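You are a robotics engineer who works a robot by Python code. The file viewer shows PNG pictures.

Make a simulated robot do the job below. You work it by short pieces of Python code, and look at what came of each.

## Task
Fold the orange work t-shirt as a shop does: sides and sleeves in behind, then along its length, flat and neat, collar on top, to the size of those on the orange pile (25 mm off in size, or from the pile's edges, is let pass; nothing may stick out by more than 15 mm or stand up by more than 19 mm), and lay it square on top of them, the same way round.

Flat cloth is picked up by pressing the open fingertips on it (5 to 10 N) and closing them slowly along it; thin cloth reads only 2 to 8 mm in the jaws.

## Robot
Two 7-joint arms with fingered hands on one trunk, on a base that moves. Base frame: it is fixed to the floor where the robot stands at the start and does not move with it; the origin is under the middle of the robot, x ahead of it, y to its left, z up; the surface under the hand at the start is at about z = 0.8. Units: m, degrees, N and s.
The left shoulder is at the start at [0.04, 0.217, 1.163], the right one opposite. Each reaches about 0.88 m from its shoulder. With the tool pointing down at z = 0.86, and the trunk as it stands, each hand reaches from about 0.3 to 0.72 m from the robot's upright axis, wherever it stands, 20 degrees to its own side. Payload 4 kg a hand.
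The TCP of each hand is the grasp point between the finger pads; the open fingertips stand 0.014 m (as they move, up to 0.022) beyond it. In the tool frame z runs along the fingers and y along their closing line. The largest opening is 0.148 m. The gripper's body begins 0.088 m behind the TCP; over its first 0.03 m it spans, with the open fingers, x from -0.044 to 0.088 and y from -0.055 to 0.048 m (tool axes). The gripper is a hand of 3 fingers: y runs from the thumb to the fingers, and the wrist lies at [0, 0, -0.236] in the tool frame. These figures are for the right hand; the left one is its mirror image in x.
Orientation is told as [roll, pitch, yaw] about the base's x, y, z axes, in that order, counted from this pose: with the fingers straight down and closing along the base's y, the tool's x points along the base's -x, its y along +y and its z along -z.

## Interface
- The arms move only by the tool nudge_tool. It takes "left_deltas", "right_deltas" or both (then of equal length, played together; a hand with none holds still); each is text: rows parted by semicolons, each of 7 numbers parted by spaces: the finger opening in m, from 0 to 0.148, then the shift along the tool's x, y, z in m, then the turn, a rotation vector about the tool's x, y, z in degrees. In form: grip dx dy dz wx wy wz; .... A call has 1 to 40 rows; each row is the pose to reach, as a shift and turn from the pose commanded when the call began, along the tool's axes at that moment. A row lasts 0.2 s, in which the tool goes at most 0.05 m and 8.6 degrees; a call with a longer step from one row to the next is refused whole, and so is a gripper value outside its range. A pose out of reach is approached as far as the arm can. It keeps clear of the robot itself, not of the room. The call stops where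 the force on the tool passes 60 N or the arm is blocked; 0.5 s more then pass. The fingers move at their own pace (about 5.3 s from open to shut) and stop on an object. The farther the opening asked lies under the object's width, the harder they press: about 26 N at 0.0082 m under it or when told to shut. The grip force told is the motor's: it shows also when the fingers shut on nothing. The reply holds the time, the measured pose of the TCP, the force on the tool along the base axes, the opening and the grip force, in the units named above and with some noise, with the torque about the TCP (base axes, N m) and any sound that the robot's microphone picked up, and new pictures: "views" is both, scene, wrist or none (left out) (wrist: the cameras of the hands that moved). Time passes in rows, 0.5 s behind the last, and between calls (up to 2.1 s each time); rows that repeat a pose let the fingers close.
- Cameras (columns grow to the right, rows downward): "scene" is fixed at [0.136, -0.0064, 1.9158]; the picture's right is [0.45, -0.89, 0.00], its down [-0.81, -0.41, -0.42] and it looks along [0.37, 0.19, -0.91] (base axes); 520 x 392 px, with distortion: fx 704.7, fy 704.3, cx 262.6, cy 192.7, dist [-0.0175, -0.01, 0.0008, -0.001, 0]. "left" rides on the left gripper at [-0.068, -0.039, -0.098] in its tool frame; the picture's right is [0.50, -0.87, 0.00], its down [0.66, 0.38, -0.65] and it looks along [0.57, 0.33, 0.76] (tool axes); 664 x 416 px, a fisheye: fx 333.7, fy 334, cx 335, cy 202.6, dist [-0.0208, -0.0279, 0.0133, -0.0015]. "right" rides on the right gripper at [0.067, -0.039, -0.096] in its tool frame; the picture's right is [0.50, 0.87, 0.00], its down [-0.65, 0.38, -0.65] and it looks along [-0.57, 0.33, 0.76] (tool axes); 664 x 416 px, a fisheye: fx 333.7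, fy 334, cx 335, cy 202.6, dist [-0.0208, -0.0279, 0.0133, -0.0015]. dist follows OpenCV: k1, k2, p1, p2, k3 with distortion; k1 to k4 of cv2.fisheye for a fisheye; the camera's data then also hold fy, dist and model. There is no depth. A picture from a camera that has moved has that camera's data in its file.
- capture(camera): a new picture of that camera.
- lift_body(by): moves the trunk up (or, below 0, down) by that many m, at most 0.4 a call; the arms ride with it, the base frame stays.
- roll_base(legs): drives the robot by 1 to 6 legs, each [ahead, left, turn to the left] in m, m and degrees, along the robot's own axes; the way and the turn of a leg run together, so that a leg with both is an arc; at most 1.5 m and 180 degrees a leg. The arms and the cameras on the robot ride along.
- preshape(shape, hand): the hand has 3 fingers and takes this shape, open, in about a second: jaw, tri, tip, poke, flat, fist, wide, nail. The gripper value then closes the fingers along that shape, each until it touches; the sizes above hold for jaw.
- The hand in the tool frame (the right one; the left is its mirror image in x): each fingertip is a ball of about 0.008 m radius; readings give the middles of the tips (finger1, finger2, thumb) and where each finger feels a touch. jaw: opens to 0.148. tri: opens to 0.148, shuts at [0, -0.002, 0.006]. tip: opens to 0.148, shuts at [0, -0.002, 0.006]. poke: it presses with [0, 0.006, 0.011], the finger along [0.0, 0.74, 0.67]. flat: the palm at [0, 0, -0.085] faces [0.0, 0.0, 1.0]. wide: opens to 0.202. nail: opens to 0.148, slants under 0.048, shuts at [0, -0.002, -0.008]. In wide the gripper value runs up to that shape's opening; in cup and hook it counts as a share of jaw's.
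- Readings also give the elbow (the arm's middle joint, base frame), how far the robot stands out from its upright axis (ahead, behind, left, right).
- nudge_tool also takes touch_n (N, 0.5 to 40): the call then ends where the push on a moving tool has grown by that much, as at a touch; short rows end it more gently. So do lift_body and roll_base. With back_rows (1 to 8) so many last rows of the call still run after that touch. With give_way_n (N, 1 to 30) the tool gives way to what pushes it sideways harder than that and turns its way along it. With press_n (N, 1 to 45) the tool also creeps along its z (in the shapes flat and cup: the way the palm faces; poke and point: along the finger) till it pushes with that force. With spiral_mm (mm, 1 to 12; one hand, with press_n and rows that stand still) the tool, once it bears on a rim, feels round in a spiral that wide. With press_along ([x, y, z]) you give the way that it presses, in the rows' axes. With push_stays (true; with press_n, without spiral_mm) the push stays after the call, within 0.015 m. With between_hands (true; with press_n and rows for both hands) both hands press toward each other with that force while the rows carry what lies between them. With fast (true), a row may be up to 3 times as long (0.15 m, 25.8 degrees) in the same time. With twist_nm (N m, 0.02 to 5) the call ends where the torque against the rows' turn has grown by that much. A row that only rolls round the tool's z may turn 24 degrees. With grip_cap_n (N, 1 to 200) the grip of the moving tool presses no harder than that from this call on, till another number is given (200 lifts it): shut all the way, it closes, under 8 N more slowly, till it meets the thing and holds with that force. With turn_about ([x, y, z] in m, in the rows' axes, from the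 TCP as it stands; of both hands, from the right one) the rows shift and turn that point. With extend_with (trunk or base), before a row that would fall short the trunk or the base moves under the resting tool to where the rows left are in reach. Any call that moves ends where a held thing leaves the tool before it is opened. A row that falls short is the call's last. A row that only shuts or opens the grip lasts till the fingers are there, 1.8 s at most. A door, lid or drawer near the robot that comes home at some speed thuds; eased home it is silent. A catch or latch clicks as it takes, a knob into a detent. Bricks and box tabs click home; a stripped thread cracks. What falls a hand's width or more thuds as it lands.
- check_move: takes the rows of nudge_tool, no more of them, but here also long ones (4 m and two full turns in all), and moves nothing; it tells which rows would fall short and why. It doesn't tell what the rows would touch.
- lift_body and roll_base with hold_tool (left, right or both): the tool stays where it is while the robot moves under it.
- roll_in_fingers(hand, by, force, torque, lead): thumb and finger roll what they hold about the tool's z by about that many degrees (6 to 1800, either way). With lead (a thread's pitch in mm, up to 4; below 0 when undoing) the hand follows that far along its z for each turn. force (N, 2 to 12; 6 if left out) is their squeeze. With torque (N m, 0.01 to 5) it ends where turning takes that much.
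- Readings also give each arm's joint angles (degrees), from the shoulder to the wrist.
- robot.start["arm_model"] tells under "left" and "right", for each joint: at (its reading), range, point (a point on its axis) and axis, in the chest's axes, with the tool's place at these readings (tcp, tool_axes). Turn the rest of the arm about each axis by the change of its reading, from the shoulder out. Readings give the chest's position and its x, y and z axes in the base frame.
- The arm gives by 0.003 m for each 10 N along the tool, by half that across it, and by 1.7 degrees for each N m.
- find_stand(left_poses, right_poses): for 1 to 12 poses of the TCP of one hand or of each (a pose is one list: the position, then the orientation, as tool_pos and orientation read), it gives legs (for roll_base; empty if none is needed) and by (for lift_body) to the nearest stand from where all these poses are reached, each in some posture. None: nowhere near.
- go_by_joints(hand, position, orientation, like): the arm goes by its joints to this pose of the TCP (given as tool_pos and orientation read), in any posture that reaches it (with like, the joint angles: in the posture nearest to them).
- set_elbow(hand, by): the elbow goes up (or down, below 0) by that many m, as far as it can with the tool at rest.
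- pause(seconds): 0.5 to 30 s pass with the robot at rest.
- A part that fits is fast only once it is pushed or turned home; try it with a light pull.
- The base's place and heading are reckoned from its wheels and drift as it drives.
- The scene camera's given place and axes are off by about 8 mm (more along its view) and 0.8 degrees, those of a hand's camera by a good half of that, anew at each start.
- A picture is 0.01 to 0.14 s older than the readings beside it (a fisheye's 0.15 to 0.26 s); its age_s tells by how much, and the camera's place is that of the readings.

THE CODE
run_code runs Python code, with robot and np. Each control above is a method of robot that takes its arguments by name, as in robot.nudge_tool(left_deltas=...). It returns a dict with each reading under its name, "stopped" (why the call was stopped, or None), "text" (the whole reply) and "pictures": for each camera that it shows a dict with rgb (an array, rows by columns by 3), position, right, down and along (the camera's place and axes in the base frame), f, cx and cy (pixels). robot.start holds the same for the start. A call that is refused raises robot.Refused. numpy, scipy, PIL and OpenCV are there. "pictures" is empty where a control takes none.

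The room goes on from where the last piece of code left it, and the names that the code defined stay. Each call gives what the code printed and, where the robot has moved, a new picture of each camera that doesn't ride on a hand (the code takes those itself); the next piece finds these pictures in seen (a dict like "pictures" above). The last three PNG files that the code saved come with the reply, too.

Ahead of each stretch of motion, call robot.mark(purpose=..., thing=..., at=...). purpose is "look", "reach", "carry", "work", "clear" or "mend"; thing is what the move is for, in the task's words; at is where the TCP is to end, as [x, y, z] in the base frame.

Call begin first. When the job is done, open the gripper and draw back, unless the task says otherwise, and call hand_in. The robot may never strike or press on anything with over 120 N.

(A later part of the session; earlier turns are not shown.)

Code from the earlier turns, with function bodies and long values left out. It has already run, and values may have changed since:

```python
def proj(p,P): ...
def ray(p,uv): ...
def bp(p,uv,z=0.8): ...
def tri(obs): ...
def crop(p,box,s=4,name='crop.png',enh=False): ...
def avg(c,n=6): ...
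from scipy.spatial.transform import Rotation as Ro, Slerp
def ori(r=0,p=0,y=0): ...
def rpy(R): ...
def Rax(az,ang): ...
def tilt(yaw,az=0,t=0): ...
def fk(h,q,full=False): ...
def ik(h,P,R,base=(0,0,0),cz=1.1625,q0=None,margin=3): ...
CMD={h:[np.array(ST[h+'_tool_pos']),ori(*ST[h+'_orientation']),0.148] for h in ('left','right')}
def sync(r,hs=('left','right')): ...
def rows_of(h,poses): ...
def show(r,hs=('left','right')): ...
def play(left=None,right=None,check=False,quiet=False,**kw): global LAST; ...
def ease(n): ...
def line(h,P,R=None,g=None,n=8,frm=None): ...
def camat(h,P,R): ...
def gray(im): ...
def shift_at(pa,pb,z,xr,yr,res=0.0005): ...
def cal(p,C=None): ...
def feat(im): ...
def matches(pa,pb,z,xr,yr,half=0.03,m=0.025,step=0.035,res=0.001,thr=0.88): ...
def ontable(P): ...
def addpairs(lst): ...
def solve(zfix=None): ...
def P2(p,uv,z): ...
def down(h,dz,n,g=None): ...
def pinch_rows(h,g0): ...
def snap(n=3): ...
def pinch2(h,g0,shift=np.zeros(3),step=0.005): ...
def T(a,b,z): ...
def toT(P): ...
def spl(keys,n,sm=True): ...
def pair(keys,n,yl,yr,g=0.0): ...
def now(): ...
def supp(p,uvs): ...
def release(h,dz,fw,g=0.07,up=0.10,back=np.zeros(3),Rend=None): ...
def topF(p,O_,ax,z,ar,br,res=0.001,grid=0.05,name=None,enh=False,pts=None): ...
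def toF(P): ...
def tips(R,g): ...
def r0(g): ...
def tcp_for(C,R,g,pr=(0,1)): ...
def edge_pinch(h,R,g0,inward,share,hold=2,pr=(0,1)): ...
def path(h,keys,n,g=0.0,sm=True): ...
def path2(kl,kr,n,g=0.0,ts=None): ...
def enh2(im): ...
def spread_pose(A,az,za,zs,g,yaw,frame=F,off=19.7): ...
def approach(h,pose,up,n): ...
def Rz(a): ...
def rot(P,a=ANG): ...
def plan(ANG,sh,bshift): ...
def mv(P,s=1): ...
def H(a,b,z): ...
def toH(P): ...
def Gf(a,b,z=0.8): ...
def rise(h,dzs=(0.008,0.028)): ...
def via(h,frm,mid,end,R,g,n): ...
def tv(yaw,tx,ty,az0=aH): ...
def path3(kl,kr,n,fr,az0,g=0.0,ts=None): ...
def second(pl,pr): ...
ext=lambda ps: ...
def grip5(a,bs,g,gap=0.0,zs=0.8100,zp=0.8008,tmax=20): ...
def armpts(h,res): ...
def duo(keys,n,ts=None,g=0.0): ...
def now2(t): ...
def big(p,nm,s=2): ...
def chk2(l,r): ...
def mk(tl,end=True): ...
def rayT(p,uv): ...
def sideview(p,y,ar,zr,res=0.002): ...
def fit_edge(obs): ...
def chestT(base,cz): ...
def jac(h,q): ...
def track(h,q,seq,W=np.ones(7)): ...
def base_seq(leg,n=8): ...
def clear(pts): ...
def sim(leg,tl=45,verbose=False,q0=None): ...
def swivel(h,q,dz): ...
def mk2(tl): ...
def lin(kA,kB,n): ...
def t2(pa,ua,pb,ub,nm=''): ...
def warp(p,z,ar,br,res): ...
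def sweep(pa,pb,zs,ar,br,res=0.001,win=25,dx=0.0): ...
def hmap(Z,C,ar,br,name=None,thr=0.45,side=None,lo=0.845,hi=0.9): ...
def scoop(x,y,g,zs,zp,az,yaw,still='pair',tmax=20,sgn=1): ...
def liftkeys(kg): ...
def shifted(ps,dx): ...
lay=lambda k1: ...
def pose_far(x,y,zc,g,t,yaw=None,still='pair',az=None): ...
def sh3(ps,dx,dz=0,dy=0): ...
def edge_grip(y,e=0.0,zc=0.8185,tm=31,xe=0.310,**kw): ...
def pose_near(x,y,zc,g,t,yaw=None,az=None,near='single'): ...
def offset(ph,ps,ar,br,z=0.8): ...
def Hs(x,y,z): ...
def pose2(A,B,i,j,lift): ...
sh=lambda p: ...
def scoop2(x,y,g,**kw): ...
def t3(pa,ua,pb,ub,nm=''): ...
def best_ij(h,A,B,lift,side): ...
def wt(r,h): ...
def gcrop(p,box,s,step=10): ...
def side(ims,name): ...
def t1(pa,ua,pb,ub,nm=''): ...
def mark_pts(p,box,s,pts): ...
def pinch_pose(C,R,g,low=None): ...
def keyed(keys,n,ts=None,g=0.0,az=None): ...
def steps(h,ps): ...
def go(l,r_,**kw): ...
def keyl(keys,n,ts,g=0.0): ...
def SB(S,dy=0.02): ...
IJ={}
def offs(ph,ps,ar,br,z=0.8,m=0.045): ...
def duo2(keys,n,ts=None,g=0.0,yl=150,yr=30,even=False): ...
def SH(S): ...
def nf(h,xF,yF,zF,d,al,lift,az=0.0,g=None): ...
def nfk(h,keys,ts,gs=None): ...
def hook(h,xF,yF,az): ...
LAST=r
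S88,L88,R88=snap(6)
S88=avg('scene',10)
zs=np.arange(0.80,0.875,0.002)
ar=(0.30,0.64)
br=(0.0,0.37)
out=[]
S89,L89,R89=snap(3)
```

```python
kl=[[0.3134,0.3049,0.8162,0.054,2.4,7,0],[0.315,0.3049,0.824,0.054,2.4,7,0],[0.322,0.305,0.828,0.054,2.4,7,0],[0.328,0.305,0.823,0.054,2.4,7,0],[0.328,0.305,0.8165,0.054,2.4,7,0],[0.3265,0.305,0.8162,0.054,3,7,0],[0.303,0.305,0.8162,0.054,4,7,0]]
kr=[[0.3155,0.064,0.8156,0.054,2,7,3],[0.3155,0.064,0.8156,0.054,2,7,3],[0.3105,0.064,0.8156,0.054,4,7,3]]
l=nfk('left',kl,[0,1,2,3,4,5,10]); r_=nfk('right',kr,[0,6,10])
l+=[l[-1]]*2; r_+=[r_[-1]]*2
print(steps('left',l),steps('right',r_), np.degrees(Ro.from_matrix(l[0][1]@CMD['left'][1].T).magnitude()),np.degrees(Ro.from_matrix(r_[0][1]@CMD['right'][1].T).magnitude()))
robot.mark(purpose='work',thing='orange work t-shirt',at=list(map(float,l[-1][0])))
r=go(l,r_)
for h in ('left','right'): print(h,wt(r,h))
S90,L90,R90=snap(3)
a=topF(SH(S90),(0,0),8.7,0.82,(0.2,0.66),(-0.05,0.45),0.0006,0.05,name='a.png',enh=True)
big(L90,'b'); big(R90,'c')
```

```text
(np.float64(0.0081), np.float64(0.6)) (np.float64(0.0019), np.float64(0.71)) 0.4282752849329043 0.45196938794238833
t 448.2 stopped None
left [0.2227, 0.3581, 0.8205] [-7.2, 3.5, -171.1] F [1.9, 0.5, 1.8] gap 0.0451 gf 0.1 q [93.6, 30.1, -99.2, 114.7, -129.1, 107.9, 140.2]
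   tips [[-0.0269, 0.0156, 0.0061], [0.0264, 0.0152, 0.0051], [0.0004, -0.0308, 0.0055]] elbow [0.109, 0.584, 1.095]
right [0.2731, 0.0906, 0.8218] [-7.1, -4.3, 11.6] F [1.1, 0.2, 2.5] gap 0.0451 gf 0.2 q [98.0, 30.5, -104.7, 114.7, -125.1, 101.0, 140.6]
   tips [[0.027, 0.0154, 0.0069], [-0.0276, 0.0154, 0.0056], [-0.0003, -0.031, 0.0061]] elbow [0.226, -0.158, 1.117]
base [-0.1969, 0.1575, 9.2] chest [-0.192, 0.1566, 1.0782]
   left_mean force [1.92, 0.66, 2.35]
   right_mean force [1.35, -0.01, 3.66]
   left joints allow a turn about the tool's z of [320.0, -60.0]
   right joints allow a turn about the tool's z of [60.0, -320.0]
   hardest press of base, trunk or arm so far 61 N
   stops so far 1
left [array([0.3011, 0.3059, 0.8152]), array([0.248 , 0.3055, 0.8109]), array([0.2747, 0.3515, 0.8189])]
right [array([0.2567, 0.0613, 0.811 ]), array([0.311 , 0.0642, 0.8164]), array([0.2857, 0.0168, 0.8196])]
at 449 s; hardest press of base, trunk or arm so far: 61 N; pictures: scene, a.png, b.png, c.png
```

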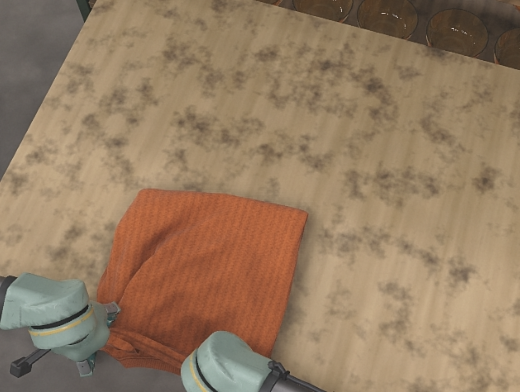

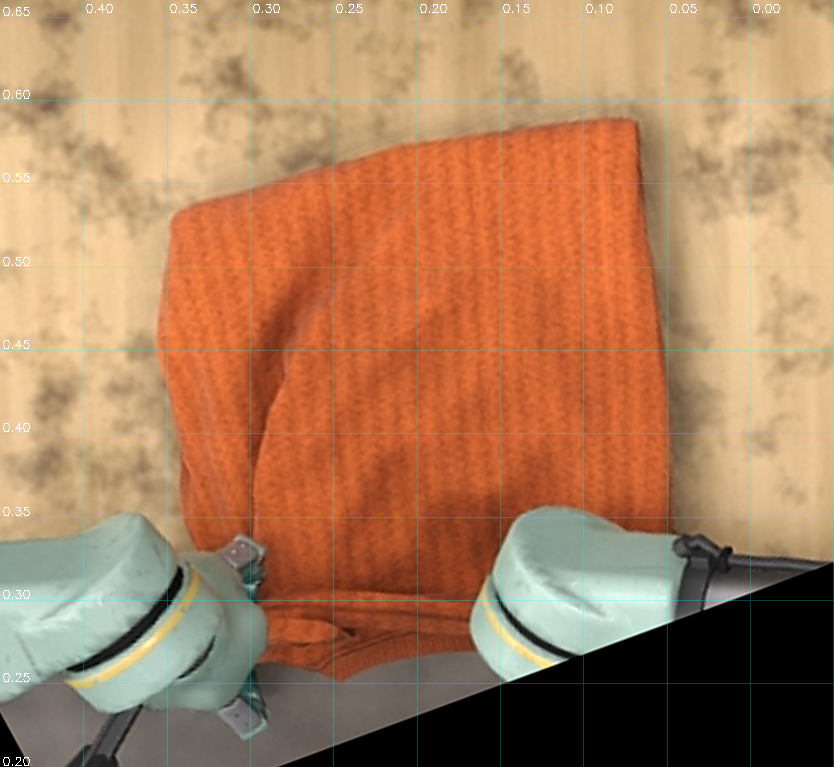

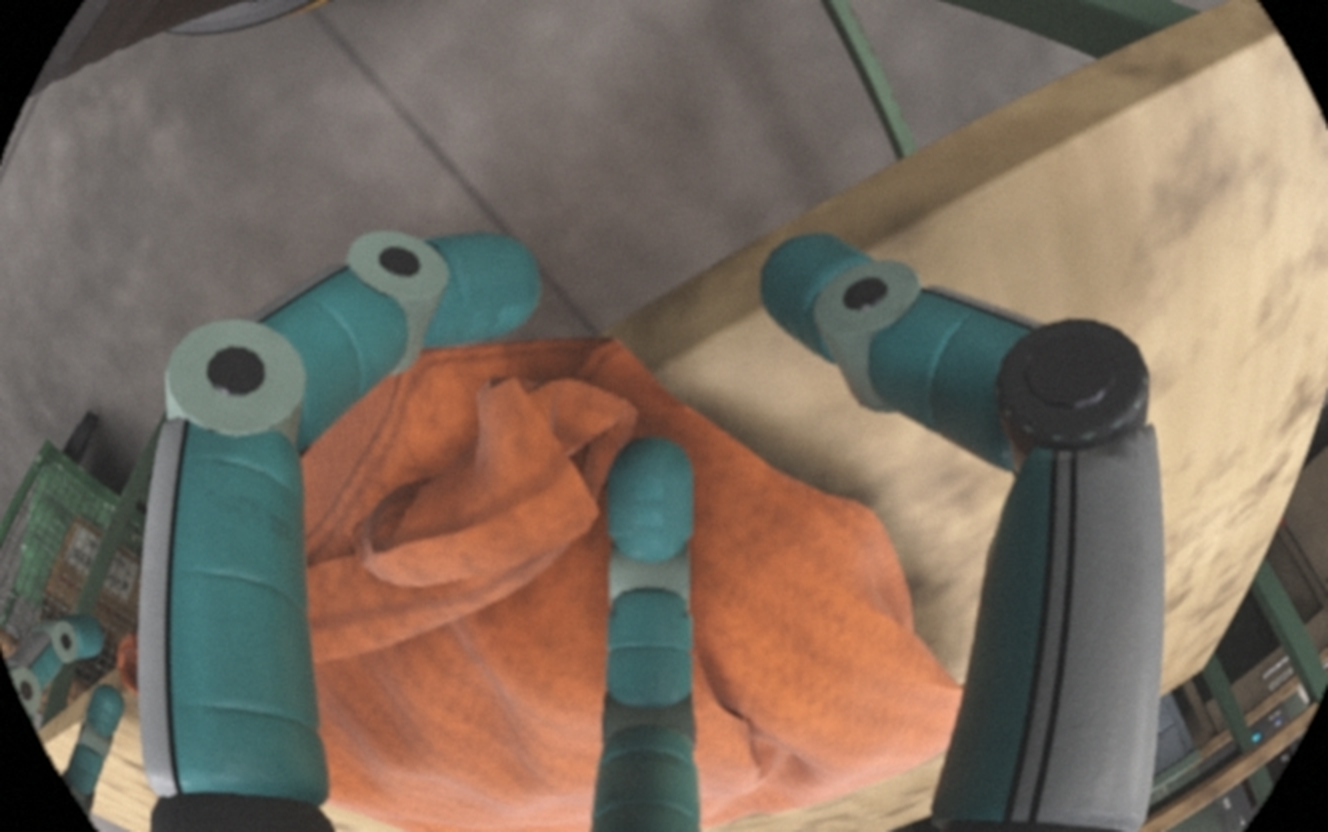

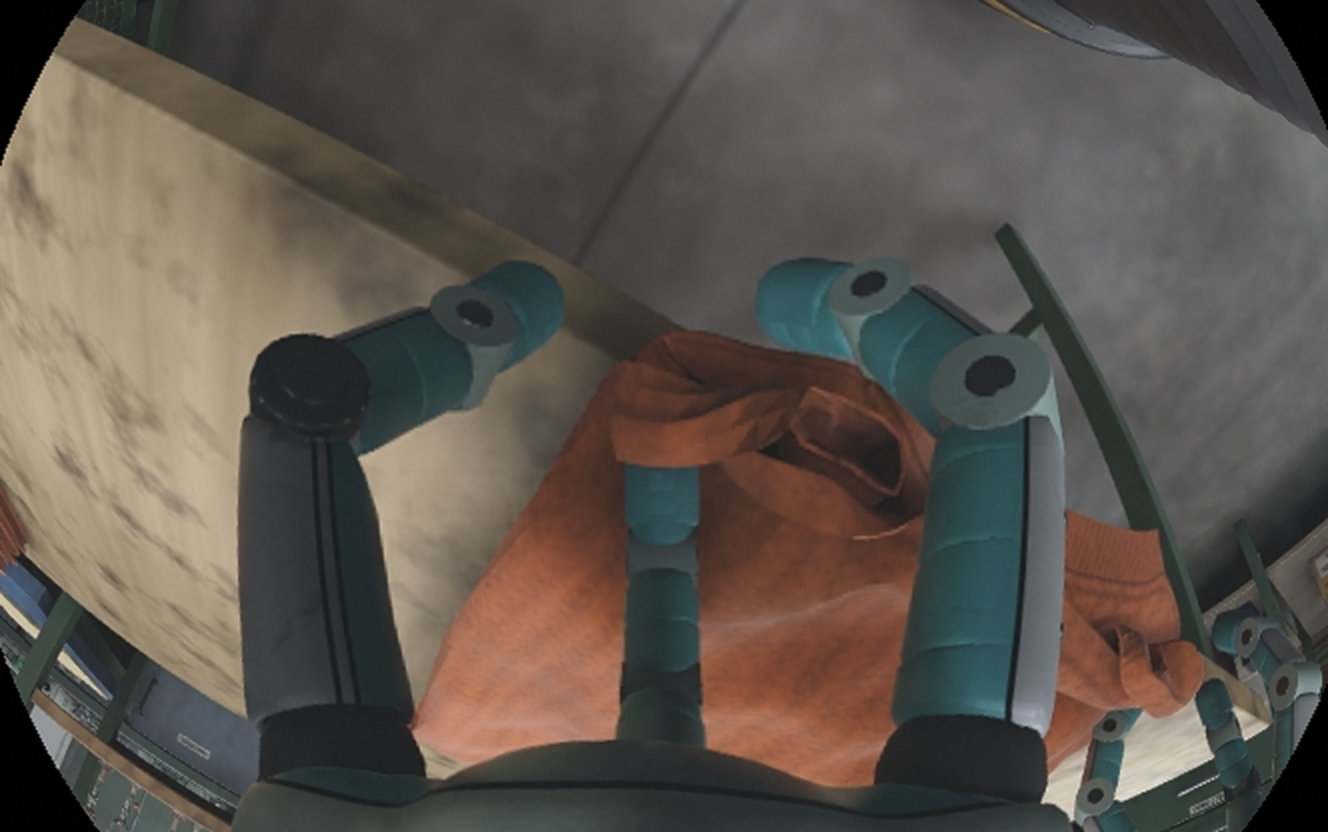

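```python
for z in (0.795,0.803,0.81):
    print(z,'L corner',toT(P2(L90,(612,338),z)).round(3),'edge',toT(P2(L90,(520,342),z)).round(3),toT(P2(L90,(430,348),z)).round(3),'| R corner',toT(P2(R90,(665,332),z)).round(3),toT(P2(R90,(760,345),z)).round(3),toT(P2(R90,(860,368),z)).round(3))
print('table edge L',toT(P2(L90,(680,368),0.8)).round(3),'R',toT(P2(R90,(560,320),0.8)).round(3),toT(P2(R90,(615,355),0.8)).round(3))
for h,a in (('left',(0.3025,0.305,0)),('right',(0.3105,0.064,3))):
    ps=hook(h,*a)
    for P,R,g in ps[:17]:
        t=[toT(P+x).round(4) for x in tips(R,max(g,0.004))]
        i,j=IJ[h]; print(h,round(g,3),'N',t[i],'F',t[j],'3rd',t[2])
side([gcrop(L90,(180,120,420,330),4),gcrop(R90,(260,120,500,330),4)],'b.png')
```

```text
0.795 L corner [0.278 0.313 0.795] edge [0.268 0.297 0.795] [0.257 0.281 0.795] | R corner [0.287 0.048 0.795] [0.276 0.068 0.795] [0.266 0.09  0.795]
0.803 L corner [0.273 0.316 0.803] edge [0.263 0.301 0.803] [0.254 0.285 0.803] | R corner [0.281 0.046 0.803] [0.271 0.064 0.803] [0.262 0.086 0.803]
0.81 L corner [0.269 0.318 0.81 ] edge [0.26  0.304 0.81 ] [0.251 0.29  0.81 ] | R corner [0.277 0.044 0.81 ] [0.267 0.062 0.81 ] [0.258 0.082 0.81 ]
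table edge L [0.29  0.322 0.8  ] R [0.296 0.025 0.8  ] [0.297 0.04  0.8  ]
left 0.05 N [0.2455 0.3051 0.8085] F [0.3025 0.305  0.8198] 3rd [0.2727 0.3549 0.821 ]
left 0.053 N [0.2454 0.3051 0.8015] F [0.3025 0.305  0.82  ] 3rd [0.2715 0.3564 0.8185]
left 0.053 N [0.2481 0.3051 0.7946] F [0.3025 0.305  0.82  ] 3rd [0.2715 0.3562 0.8157]
left 0.053 N [0.2505 0.3051 0.79  ] F [0.3025 0.305  0.82  ] 3rd [0.2716 0.3561 0.8136]
left 0.051 N [0.2529 0.3051 0.789 ] F [0.3025 0.305  0.82  ] 3rd [0.2727 0.3547 0.8127]
left 0.046 N [0.2569 0.3051 0.7897] F [0.3025 0.305  0.82  ] 3rd [0.2748 0.3516 0.8124]
left 0.041 N [0.2613 0.3051 0.7915] F [0.3025 0.305  0.82  ] 3rd [0.2773 0.3476 0.8126]
left 0.036 N [0.2648 0.3051 0.7936] F [0.3025 0.305  0.82  ] 3rd [0.2794 0.3441 0.813 ]
left 0.032 N [0.2666 0.3051 0.7967] F [0.3021 0.305  0.8202] 3rd [0.2806 0.3413 0.8142]
left 0.029 N [0.2673 0.3051 0.8011] F [0.3013 0.305  0.8208] 3rd [0.2814 0.3386 0.816 ]
left 0.025 N [0.2684 0.3051 0.8052] F [0.3005 0.305  0.8215] 3rd [0.2823 0.3358 0.8177]
left 0.021 N [0.2702 0.3051 0.8088] F [0.2998 0.305  0.8223] 3rd [0.2835 0.3329 0.8191]
left 0.017 N [0.2723 0.305  0.8124] F [0.2991 0.305  0.8231] 3rd [0.2846 0.3299 0.8205]
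left 0.01 N [0.2753 0.3058 0.8156] F [0.2972 0.3058 0.8236] 3rd [0.2856 0.3259 0.8216]
left 0.004 N [0.2781 0.3066 0.8182] F [0.2953 0.3066 0.824 ] 3rd [0.2862 0.3223 0.8225]
left 0 N [0.2784 0.3061 0.8194] F [0.2956 0.3061 0.825 ] 3rd [0.2866 0.3218 0.8235]
left 0.0 N [0.2784 0.3061 0.8194] F [0.2956 0.3061 0.825 ] 3rd [0.2866 0.3218 0.8235]
right 0.05 N [0.2536 0.0611 0.8085] F [0.3105 0.064  0.8198] 3rd [0.2832 0.0127 0.821 ]
right 0.053 N [0.2535 0.0611 0.8015] F [0.3105 0.064  0.82  ] 3rd [0.2821 0.0112 0.8185]
right 0.053 N [0.2562 0.0613 0.7946] F [0.3105 0.064  0.82  ] 3rd [0.282  0.0114 0.8157]
right 0.053 N [0.2586 0.0614 0.79  ] F [0.3105 0.064  0.82  ] 3rd [0.2822 0.0115 0.8136]
right 0.051 N [0.261  0.0615 0.789 ] F [0.3105 0.064  0.82  ] 3rd [0.2832 0.0129 0.8127]
right 0.046 N [0.265  0.0617 0.7897] F [0.3105 0.064  0.82  ] 3rd [0.2851 0.0161 0.8124]
right 0.041 N [0.2693 0.0619 0.7915] F [0.3105 0.064  0.82  ] 3rd [0.2874 0.0202 0.8126]
right 0.036 N [0.2729 0.0621 0.7936] F [0.3105 0.064  0.82  ] 3rd [0.2893 0.0238 0.813 ]
right 0.032 N [0.2746 0.0622 0.7967] F [0.3101 0.064  0.8202] 3rd [0.2904 0.0267 0.8142]
right 0.029 N [0.2754 0.0623 0.8011] F [0.3093 0.064  0.8208] 3rd [0.2911 0.0295 0.816 ]
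right 0.025 N [0.2765 0.0624 0.8052] F [0.3085 0.064  0.8215] 3rd [0.2918 0.0323 0.8177]
right 0.021 N [0.2783 0.0625 0.8088] F [0.3078 0.064  0.8223] 3rd [0.2928 0.0354 0.8191]
right 0.017 N [0.2803 0.0626 0.8124] F [0.3071 0.064  0.8231] 3rd [0.2938 0.0384 0.8205]
right 0.01 N [0.2834 0.0621 0.8156] F [0.3053 0.0632 0.8236] 3rd [0.2946 0.0425 0.8216]
right 0.004 N [0.2862 0.0614 0.8182] F [0.3034 0.0623 0.824 ] 3rd [0.2951 0.0462 0.8225]
right 0 N [0.2865 0.0619 0.8194] F [0.3037 0.0628 0.825 ] 3rd [0.2954 0.0467 0.8235]
right 0.0 N [0.2865 0.0619 0.8194] F [0.3037 0.0628 0.825 ] 3rd [0.2954 0.0467 0.8235]
at 449 s; hardest press of base, trunk or arm so far: 61 N; pictures: b.png
```

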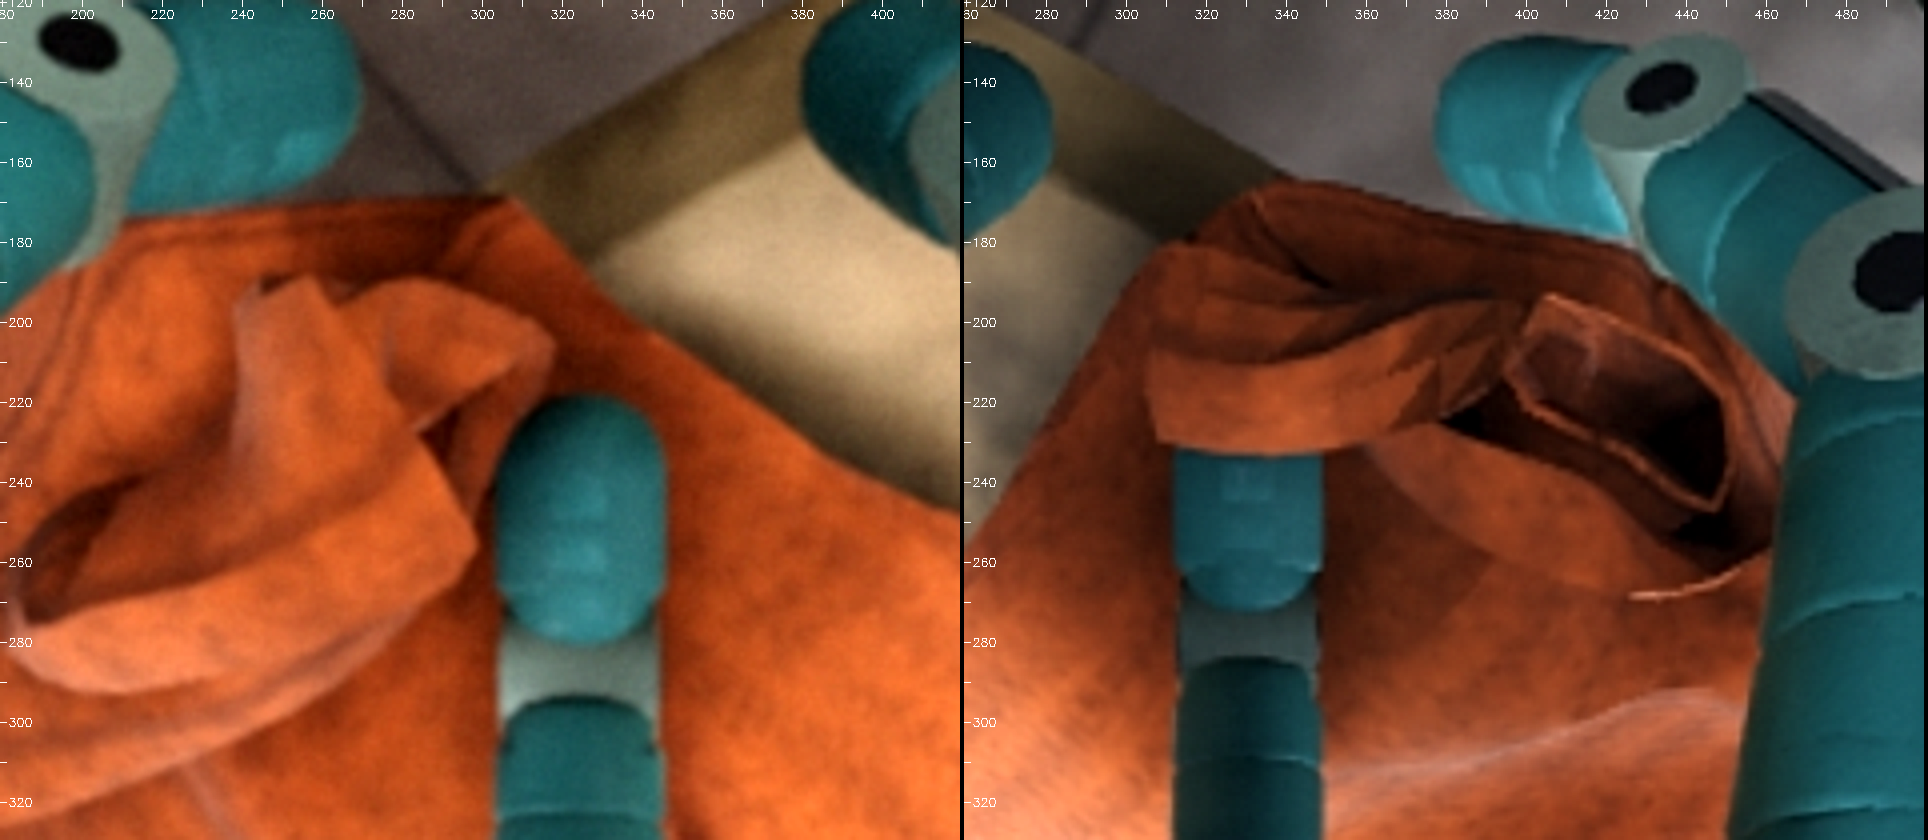

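```python
print(toT(cal(L90)['position']).round(3),toT(cal(R90)['position']).round(3))
def epi(pa,ua,pb,zs):
    return [ (z,toT(bp(cal(pa),np.array(ua,float),z)[0]).round(3)[:2].tolist(),proj(cal(pb),bp(cal(pa),np.array(ua,float),z)[0]).round(0).tolist()) for z in zs]
for u in [(298,256),(318,207),(258,189),(186,278),(290,190),(350,330),(374,360),(438,255)]:
    print(u,epi(L90,u,R90,(0.805,0.815,0.825,0.835,0.845)))
S91,L91,R91=snap(8)
side([gcrop(R91,(520,250,664,416),6)],'b.png')
side([gcrop(S91,(60,270,200,392),7)],'a.png')
side([gcrop(L91,(240,160,500,416),4)],'c.png')
```

```text
[0.207 0.349 0.909] [0.2   0.018 0.924]
(298, 256) [(0.805, [0.312, 0.286], [546.0, 340.0]), (0.815, [0.302, 0.292], [560.0, 347.0]), (0.825, [0.292, 0.298], [574.0, 353.0]), (0.835, [0.282, 0.304], [587.0, 359.0]), (0.845, [0.272, 0.31], [601.0, 365.0])]
(318, 207) [(0.805, [0.291, 0.31], [575.0, 336.0]), (0.815, [0.283, 0.314], [585.0, 342.0]), (0.825, [0.275, 0.318], [596.0, 348.0]), (0.835, [0.267, 0.321], [606.0, 354.0]), (0.845, [0.259, 0.325], [617.0, 361.0])]
(258, 189) [(0.805, [0.269, 0.296], [590.0, 320.0]), (0.815, [0.263, 0.301], [600.0, 328.0]), (0.825, [0.257, 0.306], [609.0, 336.0]), (0.835, [0.251, 0.311], [619.0, 344.0]), (0.845, [0.245, 0.316], [628.0, 352.0])]
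(186, 278) [(0.805, [0.292, 0.227], [535.0, 312.0]), (0.815, [0.284, 0.239], [553.0, 323.0]), (0.825, [0.276, 0.251], [570.0, 333.0]), (0.835, [0.267, 0.262], [587.0, 343.0]), (0.845, [0.259, 0.274], [602.0, 352.0])]
(290, 190) [(0.805, [0.277, 0.306], [586.0, 327.0]), (0.815, [0.27, 0.31], [596.0, 334.0]), (0.825, [0.263, 0.314], [605.0, 341.0]), (0.835, [0.257, 0.318], [615.0, 348.0]), (0.845, [0.25, 0.322], [625.0, 355.0])]
(350, 330) [(0.805, [0.4, 0.269], [461.0, 371.0]), (0.815, [0.381, 0.277], [481.0, 375.0]), (0.825, [0.363, 0.284], [502.0, 380.0]), (0.835, [0.344, 0.292], [523.0, 384.0]), (0.845, [0.326, 0.3], [545.0, 388.0])]
(374, 360) [(0.805, [0.469, 0.257], [405.0, 385.0]), (0.815, [0.444, 0.265], [427.0, 390.0]), (0.825, [0.419, 0.274], [451.0, 395.0]), (0.835, [0.394, 0.283], [476.0, 399.0]), (0.845, [0.369, 0.292], [502.0, 402.0])]
(438, 255) [(0.805, [0.36, 0.345], [531.0, 370.0]), (0.815, [0.345, 0.345], [544.0, 373.0]), (0.825, [0.33, 0.345], [557.0, 376.0]), (0.835, [0.316, 0.346], [571.0, 380.0]), (0.845, [0.301, 0.346], [585.0, 383.0])]
at 449 s; hardest press of base, trunk or arm so far: 61 N; pictures: b.png, a.png, c.png
```

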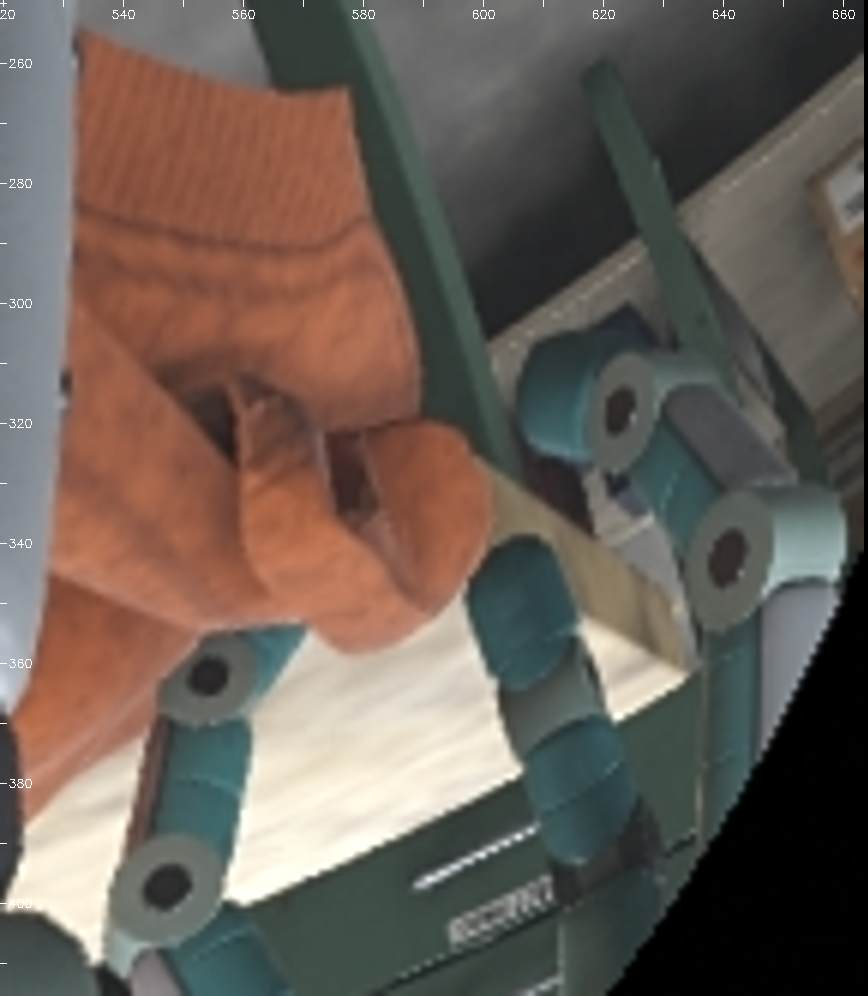

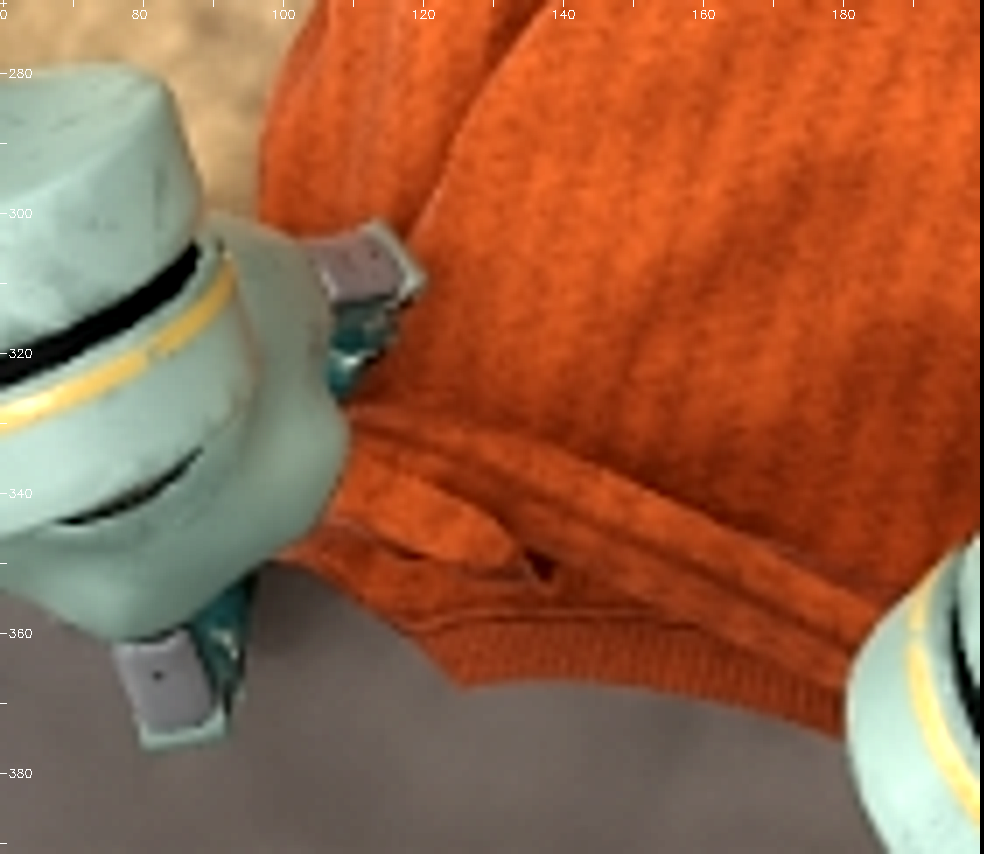

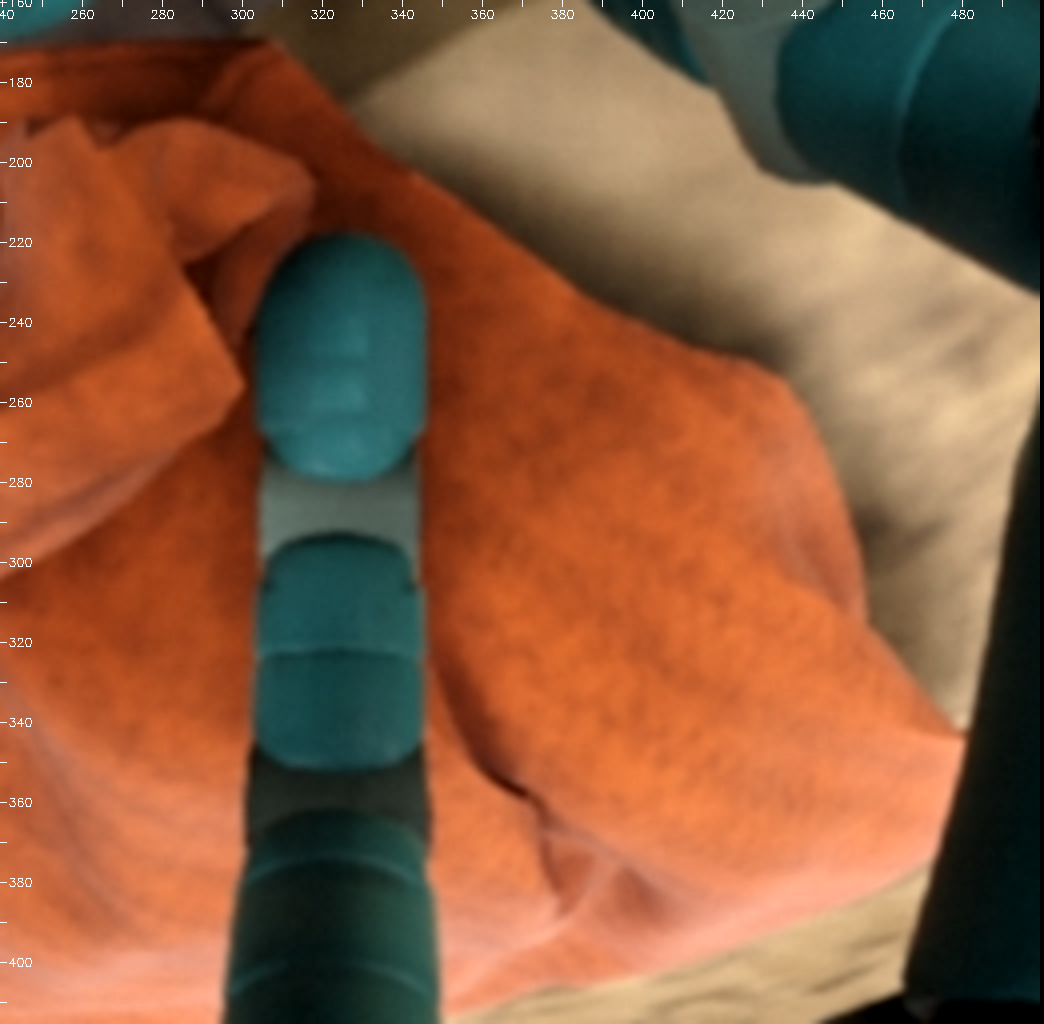

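```python
def hook2(h,xF,yF,az0,az):
    k=[[xF,yF,0.8160,0.054,4,7,az0],[xF-0.001,yF,0.8162,0.060,17,10,az],[xF-0.002,yF,0.8165,0.061,30,13,az],[xF-0.003,yF,0.8165,0.051,40,15,az],[xF-0.003,yF,0.8165,0.041,42,15,az],[xF-0.003,yF,0.8170,0.033,35,13,az],[xF-0.003,yF,0.8190,0.027,24,9,az],[xF-0.004,yF,0.8225,0.022,18,6,az]]
    ps=nfk(h,k,[0,2,4,8,12,15,18,20]); ps=[(P,R,g if n<17 else [0.012,0.006,0][n-17]) for n,(P,R,g) in enumerate(ps)]
    return ps+[(ps[-1][0],ps[-1][1],0.0)]*4
l=hook2('left',0.303,0.305,0,5); r_=hook2('right',0.3105,0.064,3,3)
for h,ps in (('left',l),('right',r_)):
    for P,R,g in ps[:21]:
        t=[toT(P+x).round(4) for x in tips(R,max(g,0.004))]
        i,j=IJ[h]; print(h,round(g,3),'N',t[i],'F',t[j],'3rd',t[2])
print(steps('left',l),steps('right',r_)); print(chk2(l,r_))
```

```text
left 0.05 N [0.2457 0.3017 0.8055] F [0.3025 0.305  0.8161] 3rd [0.2699 0.3527 0.8181]
left 0.053 N [0.2448 0.3001 0.7987] F [0.302  0.305  0.8162] 3rd [0.2664 0.3533 0.8161]
left 0.053 N [0.2463 0.3003 0.7915] F [0.3015 0.305  0.8164] 3rd [0.2651 0.3536 0.8137]
left 0.054 N [0.2484 0.3005 0.786 ] F [0.301  0.305  0.8165] 3rd [0.2644 0.3535 0.8115]
left 0.052 N [0.2509 0.3007 0.7834] F [0.3006 0.305  0.8165] 3rd [0.2647 0.3525 0.8102]
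left 0.049 N [0.2545 0.3011 0.7825] F [0.3003 0.305  0.8165] 3rd [0.266  0.3503 0.8094]
left 0.046 N [0.2581 0.3014 0.7828] F [0.3001 0.305  0.8165] 3rd [0.2678 0.3476 0.809 ]
left 0.042 N [0.2611 0.3017 0.7837] F [0.3    0.305  0.8165] 3rd [0.2696 0.3452 0.8089]
left 0.039 N [0.2634 0.3019 0.7848] F [0.3    0.305  0.8165] 3rd [0.2712 0.3433 0.8089]
left 0.036 N [0.2656 0.3021 0.786 ] F [0.3    0.305  0.8165] 3rd [0.2727 0.3413 0.809 ]
left 0.033 N [0.2677 0.3022 0.7874] F [0.3    0.305  0.8165] 3rd [0.2742 0.3394 0.8092]
left 0.031 N [0.2696 0.3024 0.7891] F [0.3    0.305  0.8165] 3rd [0.2758 0.3373 0.8096]
left 0.027 N [0.2711 0.3025 0.7915] F [0.3    0.305  0.8166] 3rd [0.2774 0.3352 0.8104]
left 0.024 N [0.2721 0.3026 0.7948] F [0.3    0.305  0.8168] 3rd [0.279  0.3332 0.8116]
left 0.021 N [0.2731 0.3027 0.7981] F [0.3   0.305 0.817] 3rd [0.2805 0.3313 0.8128]
left 0.019 N [0.2738 0.3028 0.8012] F [0.3    0.305  0.8174] 3rd [0.2818 0.3297 0.814 ]
left 0.017 N [0.2744 0.3028 0.8046] F [0.3    0.305  0.8181] 3rd [0.283  0.3284 0.8154]
left 0.012 N [0.2762 0.3035 0.8085] F [0.299  0.3055 0.8187] 3rd [0.2844 0.3257 0.8167]
left 0.006 N [0.2788 0.3046 0.8127] F [0.2973 0.3062 0.8198] 3rd [0.2858 0.3223 0.8183]
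left 0 N [0.2798 0.3045 0.8164] F [0.2971 0.3059 0.822 ] 3rd [0.2866 0.3207 0.8208]
left 0.0 N [0.2798 0.3045 0.8164] F [0.2971 0.3059 0.822 ] 3rd [0.2866 0.3207 0.8208]
right 0.05 N [0.2532 0.0611 0.8055] F [0.31   0.064  0.8161] 3rd [0.2828 0.013  0.8181]
right 0.053 N [0.2522 0.0611 0.7987] F [0.3095 0.064  0.8162] 3rd [0.2808 0.0113 0.8161]
right 0.053 N [0.2536 0.0612 0.7915] F [0.309  0.064  0.8164] 3rd [0.2796 0.011  0.8137]
right 0.054 N [0.2557 0.0613 0.786 ] F [0.3085 0.064  0.8165] 3rd [0.2788 0.011  0.8115]
right 0.052 N [0.2583 0.0615 0.7834] F [0.3081 0.064  0.8165] 3rd [0.279  0.0121 0.8102]
right 0.049 N [0.2619 0.0617 0.7825] F [0.3078 0.064  0.8165] 3rd [0.2799 0.0145 0.8094]
right 0.046 N [0.2655 0.0619 0.7828] F [0.3076 0.064  0.8165] 3rd [0.2814 0.0174 0.809 ]
right 0.042 N [0.2685 0.062  0.7837] F [0.3075 0.064  0.8165] 3rd [0.2828 0.02   0.8089]
right 0.039 N [0.2708 0.0621 0.7848] F [0.3075 0.064  0.8165] 3rd [0.2841 0.0222 0.8089]
right 0.036 N [0.273  0.0623 0.786 ] F [0.3075 0.064  0.8165] 3rd [0.2854 0.0243 0.809 ]
right 0.033 N [0.2751 0.0624 0.7874] F [0.3075 0.064  0.8165] 3rd [0.2866 0.0265 0.8092]
right 0.031 N [0.2771 0.0625 0.7891] F [0.3075 0.064  0.8165] 3rd [0.2879 0.0287 0.8096]
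right 0.027 N [0.2786 0.0625 0.7915] F [0.3075 0.064  0.8166] 3rd [0.2892 0.031  0.8104]
right 0.024 N [0.2796 0.0626 0.7948] F [0.3075 0.064  0.8168] 3rd [0.2905 0.0332 0.8116]
right 0.021 N [0.2805 0.0626 0.7981] F [0.3075 0.064  0.817 ] 3rd [0.2917 0.0353 0.8128]
right 0.019 N [0.2812 0.0627 0.8012] F [0.3075 0.064  0.8174] 3rd [0.2928 0.037  0.814 ]
right 0.017 N [0.2818 0.0627 0.8046] F [0.3075 0.064  0.8181] 3rd [0.2938 0.0385 0.8154]
right 0.012 N [0.2837 0.0622 0.8085] F [0.3066 0.0634 0.8187] 3rd [0.2949 0.0413 0.8167]
right 0.006 N [0.2864 0.0616 0.8127] F [0.305  0.0625 0.8198] 3rd [0.2958 0.045  0.8183]
right 0 N [0.2874 0.0619 0.8164] F [0.3047 0.0628 0.822 ] 3rd [0.2964 0.0467 0.8208]
right 0.0 N [0.2874 0.0619 0.8164] F [0.3047 0.0628 0.822 ] 3rd [0.2964 0.0467 0.8208]
(np.float64(0.005), np.float64(7.59)) (np.float64(0.004), np.float64(7.37))
left hand would fall short: row 6, 7, 8, 9, 10, 11, 12, 13, 14 (row 6: joint 5, 7 at its end (1 is at the shoulder); short by 0.002 m and 3.0 degrees; another posture of the arm reaches the last pose; with extend_with the robot looks for a place from which the rows are in reach)
right hand would fall short: row 6, 7, 8, 9, 10, 11, 12, 13, 14 (row 6: joint 5, 7 at its end (1 is at the shoulder); short by 0.002 m and 3.0 degrees; another posture of the arm reaches the last pose; with extend_with the robot looks for a place from which the rows are in reach)
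at 449 s; hardest press of base, trunk or arm so far: 61 N; pictures: scene
```

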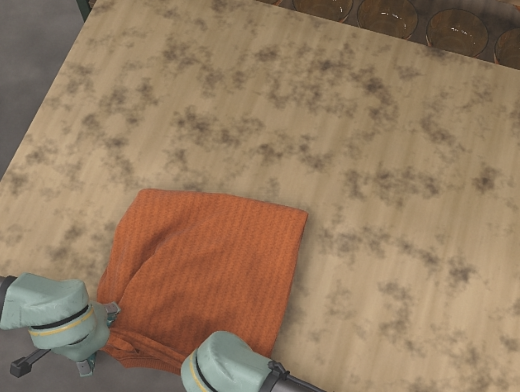

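```python
Sx=SH(S91)
t1(R91,(577.5,264.5),Sx,(125.3,367.5),'left collar tip')
t1(R91,(581,286),Sx,(119.5,360),'left junction')
print(epi(L91,(306,169),R91,(0.79,0.795,0.8,0.805,0.81)))
print(epi(L91,(250,170),R91,(0.79,0.795,0.8,0.805,0.81)))
print(epi(L91,(212,174),R91,(0.79,0.795,0.8,0.805,0.81)))
print(epi(R91,(332,166),L91,(0.79,0.795,0.8,0.805,0.81)))
print(epi(R91,(380,173),L91,(0.79,0.795,0.8,0.805,0.81)))
print(epi(R91,(430,182),L91,(0.79,0.795,0.8,0.805,0.81)))
side([gcrop(L91,(0,260,140,416),6)],'b.png')
for j in robot.start['arm_model']['left']['joints'] if 'joints' in robot.start['arm_model']['left'] else []: print(j['range'])
print(robot.start['arm_model']['left'] if 'joints' not in robot.start['arm_model']['left'] else '')
```

```text
left collar tip [0.2561 0.2583 0.7696] [[-0.8, 0.6], [-0.3, 0.5]]
left junction [0.2619 0.2683 0.7838] [[-0.9, 0.6], [-0.4, 0.5]]
[(0.79, [0.281, 0.311], [580.0, 317.0]), (0.795, [0.278, 0.313], [585.0, 321.0]), (0.8, [0.275, 0.314], [589.0, 324.0]), (0.805, [0.272, 0.316], [593.0, 327.0]), (0.81, [0.269, 0.318], [598.0, 331.0])]
[(0.79, [0.268, 0.291], [585.0, 304.0]), (0.795, [0.265, 0.293], [590.0, 308.0]), (0.8, [0.263, 0.296], [594.0, 312.0]), (0.805, [0.26, 0.298], [599.0, 316.0]), (0.81, [0.257, 0.301], [603.0, 320.0])]
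[(0.79, [0.259, 0.276], [588.0, 294.0]), (0.795, [0.257, 0.279], [592.0, 298.0]), (0.8, [0.255, 0.282], [597.0, 303.0]), (0.805, [0.253, 0.285], [602.0, 308.0]), (0.81, [0.25, 0.288], [606.0, 312.0])]
[(0.79, [0.29, 0.049], [74.0, 324.0]), (0.795, [0.287, 0.048], [69.0, 327.0]), (0.8, [0.284, 0.047], [65.0, 330.0]), (0.805, [0.28, 0.045], [60.0, 333.0]), (0.81, [0.277, 0.044], [56.0, 336.0])]
[(0.79, [0.279, 0.07], [71.0, 312.0]), (0.795, [0.276, 0.068], [67.0, 316.0]), (0.8, [0.273, 0.066], [62.0, 320.0]), (0.805, [0.27, 0.064], [57.0, 323.0]), (0.81, [0.267, 0.062], [52.0, 327.0])]
[(0.79, [0.268, 0.093], [69.0, 299.0]), (0.795, [0.265, 0.09], [64.0, 303.0]), (0.8, [0.262, 0.087], [59.0, 307.0]), (0.805, [0.26, 0.084], [54.0, 311.0]), (0.81, [0.257, 0.081], [49.0, 316.0])]
{'at': [94.22, 63.41, -67.65, 130.9, -123.72, 138.39, -71.9], 'range': [[-66.0, 170.0], [-23.0, 147.0], [-147.0, 147.0], [2.0, 144.0], [-164.0, 164.0], [-164.0, 164.0], [-172.0, 172.0]], 'point': [[0.0351, 0.1449, 0.0012], [0.0351, 0.2151, 0.0012], [0.084, 0.313, 0.0052], [0.222, 0.5292, 0.0277], [0.2753, 0.4614, 0.0649], [0.3336, 0.2917, 0.1237], [0.334, 0.2918, 0.0687]], 'axis': [[0.0, -1.0, -0.0013], [-0.0777, -0.0013, 0.997], [-0.4463, -0.8942, -0.0359], [0.4109, -0.169, -0.8959], [-0.3087, 0.8988, -0.3112], [0.266, 0.8221, 0.5034], [-0.007, -0.0016, 1.0]], 'slides': [False, False, False, False, False, False, False], 'tcp': [0.3352, 0.292, -0.112], 'tool_axes': [[-1.0, 0.0007, -0.007], [0.0006, 1.0, 0.0016], [0.007, 0.0016, -1.0]]}
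at 449 s; hardest press of base, trunk or arm so far: 61 N; pictures: b.png
```

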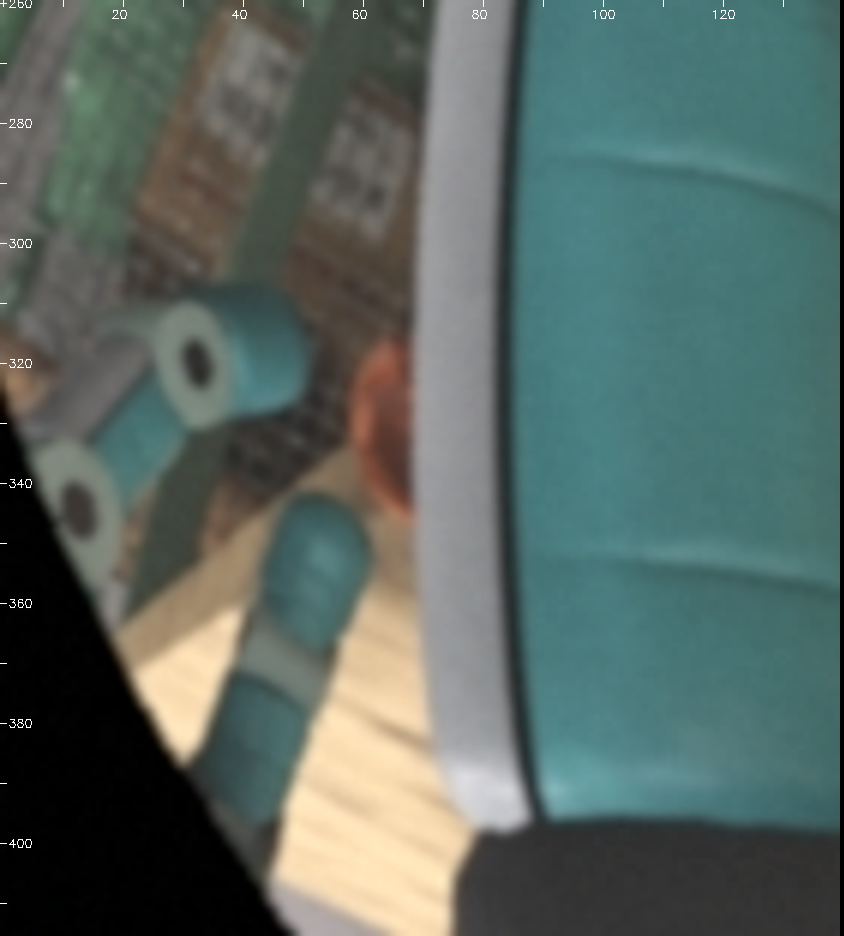

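```python
b0=np.array(LAST['robot x, y, heading']); cz=LAST['chest position'][2]
def shifted(b,da,dl=0,dh=0):
    a=np.radians(b[2]); return np.array([b[0]+da*np.cos(a)-dl*np.sin(a),b[1]+da*np.sin(a)+dl*np.cos(a),b[2]+dh])
for da,dz in [(0,0),(0,-0.05),(0,0.05),(-0.03,0),(-0.05,0),(-0.07,0),(-0.1,0)]:
    out=[]
    for h,ps in (('left',l),('right',r_)):
        q=LAST[h+'_joint angles']
        seq=[(CMD[h][0],CMD[h][1],shifted(b0,da*s),cz+dz*s) for s in np.linspace(0,1,6)]+[(P,R,shifted(b0,da),cz+dz) for P,R,g in ps]
        tr=track(h,q,seq); Q=np.array([t[0] for t in tr])
        out.append((Q[:,3].max().round(),Q[:,4].min().round(),Q[:,6].max().round()))
    print(da,dz,out)
```

```text
0 0 [(np.float64(132.0), np.float64(-173.0), np.float64(179.0)), (np.float64(136.0), np.float64(-175.0), np.float64(179.0))]
0 -0.05 [(np.float64(135.0), np.float64(-166.0), np.float64(177.0)), (np.float64(138.0), np.float64(-167.0), np.float64(176.0))]
0 0.05 [(np.float64(128.0), np.float64(-180.0), np.float64(181.0)), (np.float64(131.0), np.float64(-182.0), np.float64(180.0))]
-0.03 0 [(np.float64(127.0), np.float64(-172.0), np.float64(175.0)), (np.float64(130.0), np.float64(-173.0), np.float64(175.0))]
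-0.05 0 [(np.float64(123.0), np.float64(-171.0), np.float64(173.0)), (np.float64(126.0), np.float64(-172.0), np.float64(172.0))]
-0.07 0 [(np.float64(119.0), np.float64(-170.0), np.float64(170.0)), (np.float64(122.0), np.float64(-170.0), np.float64(170.0))]
-0.1 0 [(np.float64(114.0), np.float64(-168.0), np.float64(167.0)), (np.float64(116.0), np.float64(-168.0), np.float64(167.0))]
at 449 s; hardest press of base, trunk or arm so far: 61 N; pictures: none, as the robot has not moved
```

```python
RNG=np.array(robot.start['arm_model']['left']['range'])
def manifold(h,q,P,R,base,cz,n=60,st=2.0):
    q0=track(h,q,[(P,R,base,cz)]*2)[-1][0]; res=[]
    for sg in (1,-1):
        q=q0.copy(); prev=None; part=[]
        for k in range(n):
            p,r__,J=jac(h,q); v=np.linalg.svd(J)[2][-1]
            if prev is None: v=v*sg*np.sign(v[2] if abs(v[2])>1e-3 else 1)
            elif v@prev<0: v=-v
            prev=v; t=track(h,q+v*st,[(P,R,base,cz)])[0]; q=t[0]; part.append((q.copy(),t[1]))
        res=res+part if sg==-1 else part[::-1]
    return res
for da,dz in [(0,0),(0,-0.06),(-0.05,0),(-0.05,-0.05),(-0.08,-0.04)]:
  for h,ps in (('left',l),('right',r_)):
    q=LAST[h+'_joint angles']; bb=shifted(b0,da)
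    seq=[(CMD[h][0],CMD[h][1],shifted(b0,da*s),cz+dz*s) for s in np.linspace(0,1,6)]+[(P,R,bb,cz+dz) for P,R,g in ps[:11]]
    q=track(h,q,seq)[-1][0]
    M=manifold(h,q,ps[10][0],ps[10][1],bb,cz+dz,n=30,st=3)
    mg=[min((m[0]-RNG[:,0]).min(),(RNG[:,1]-m[0]).min()) for m in M]; k=int(np.argmax(mg))
    print(da,dz,h,'default',q.round(0),'best margin',round(mg[k],1),M[k][0].round(0),'elbow',M[k][1][3].round(3))
```

```text
0 0 left default [  97.   14. -122.  132. -173.  126.  179.] best margin -9.0 [  98.   13. -123.  132. -172.  125.  181.] elbow [0.227 0.463 1.116]
0 0 right default [  99.   18. -126.  135. -175.  119.  179.] best margin -10.0 [ 100.   17. -127.  135. -174.  117.  180.] elbow [ 0.225 -0.111  1.127]
0 -0.06 left default [ 105.   15. -116.  135. -164.  126.  176.] best margin -2.7 [ 104.   16. -115.  135. -166.  128.  175.] elbow [0.218 0.478 1.096]
0 -0.06 right default [ 107.   20. -120.  138. -166.  118.  175.] best margin -2.6 [ 106.   20. -119.  138. -167.  120.  174.] elbow [ 0.213 -0.129  1.105]
-0.05 0 left default [  96.   17. -119.  123. -171.  119.  173.] best margin -4.4 [  98.   16. -121.  123. -168.  116.  176.] elbow [0.174 0.479 1.116]
-0.05 0 right default [  98.   21. -122.  126. -172.  111.  172.] best margin -5.2 [ 101.   19. -126.  126. -169.  106.  177.] elbow [ 0.172 -0.124  1.132]
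-0.05 -0.05 left default [ 102.   18. -115.  125. -165.  120.  170.] best margin 0.5 [ 103.   17. -117.  125. -164.  118.  171.] elbow [0.166 0.489 1.1  ]
-0.05 -0.05 right default [ 105.   22. -119.  129. -165.  111.  169.] best margin 0.1 [ 106.   22. -120.  129. -164.  109.  171.] elbow [ 0.162 -0.139  1.11 ]
-0.08 -0.04 left default [ 100.   19. -115.  119. -165.  116.  167.] best margin 1.6 [ 102.   18. -118.  119. -162.  113.  170.] elbow [0.137 0.49  1.102]
-0.08 -0.04 right default [ 102.   23. -118.  122. -165.  107.  166.] best margin 1.5 [ 104.   22. -121.  122. -163.  104.  170.] elbow [ 0.134 -0.14   1.112]
at 449 s; hardest press of base, trunk or arm so far: 61 N; pictures: none, as the robot has not moved
```

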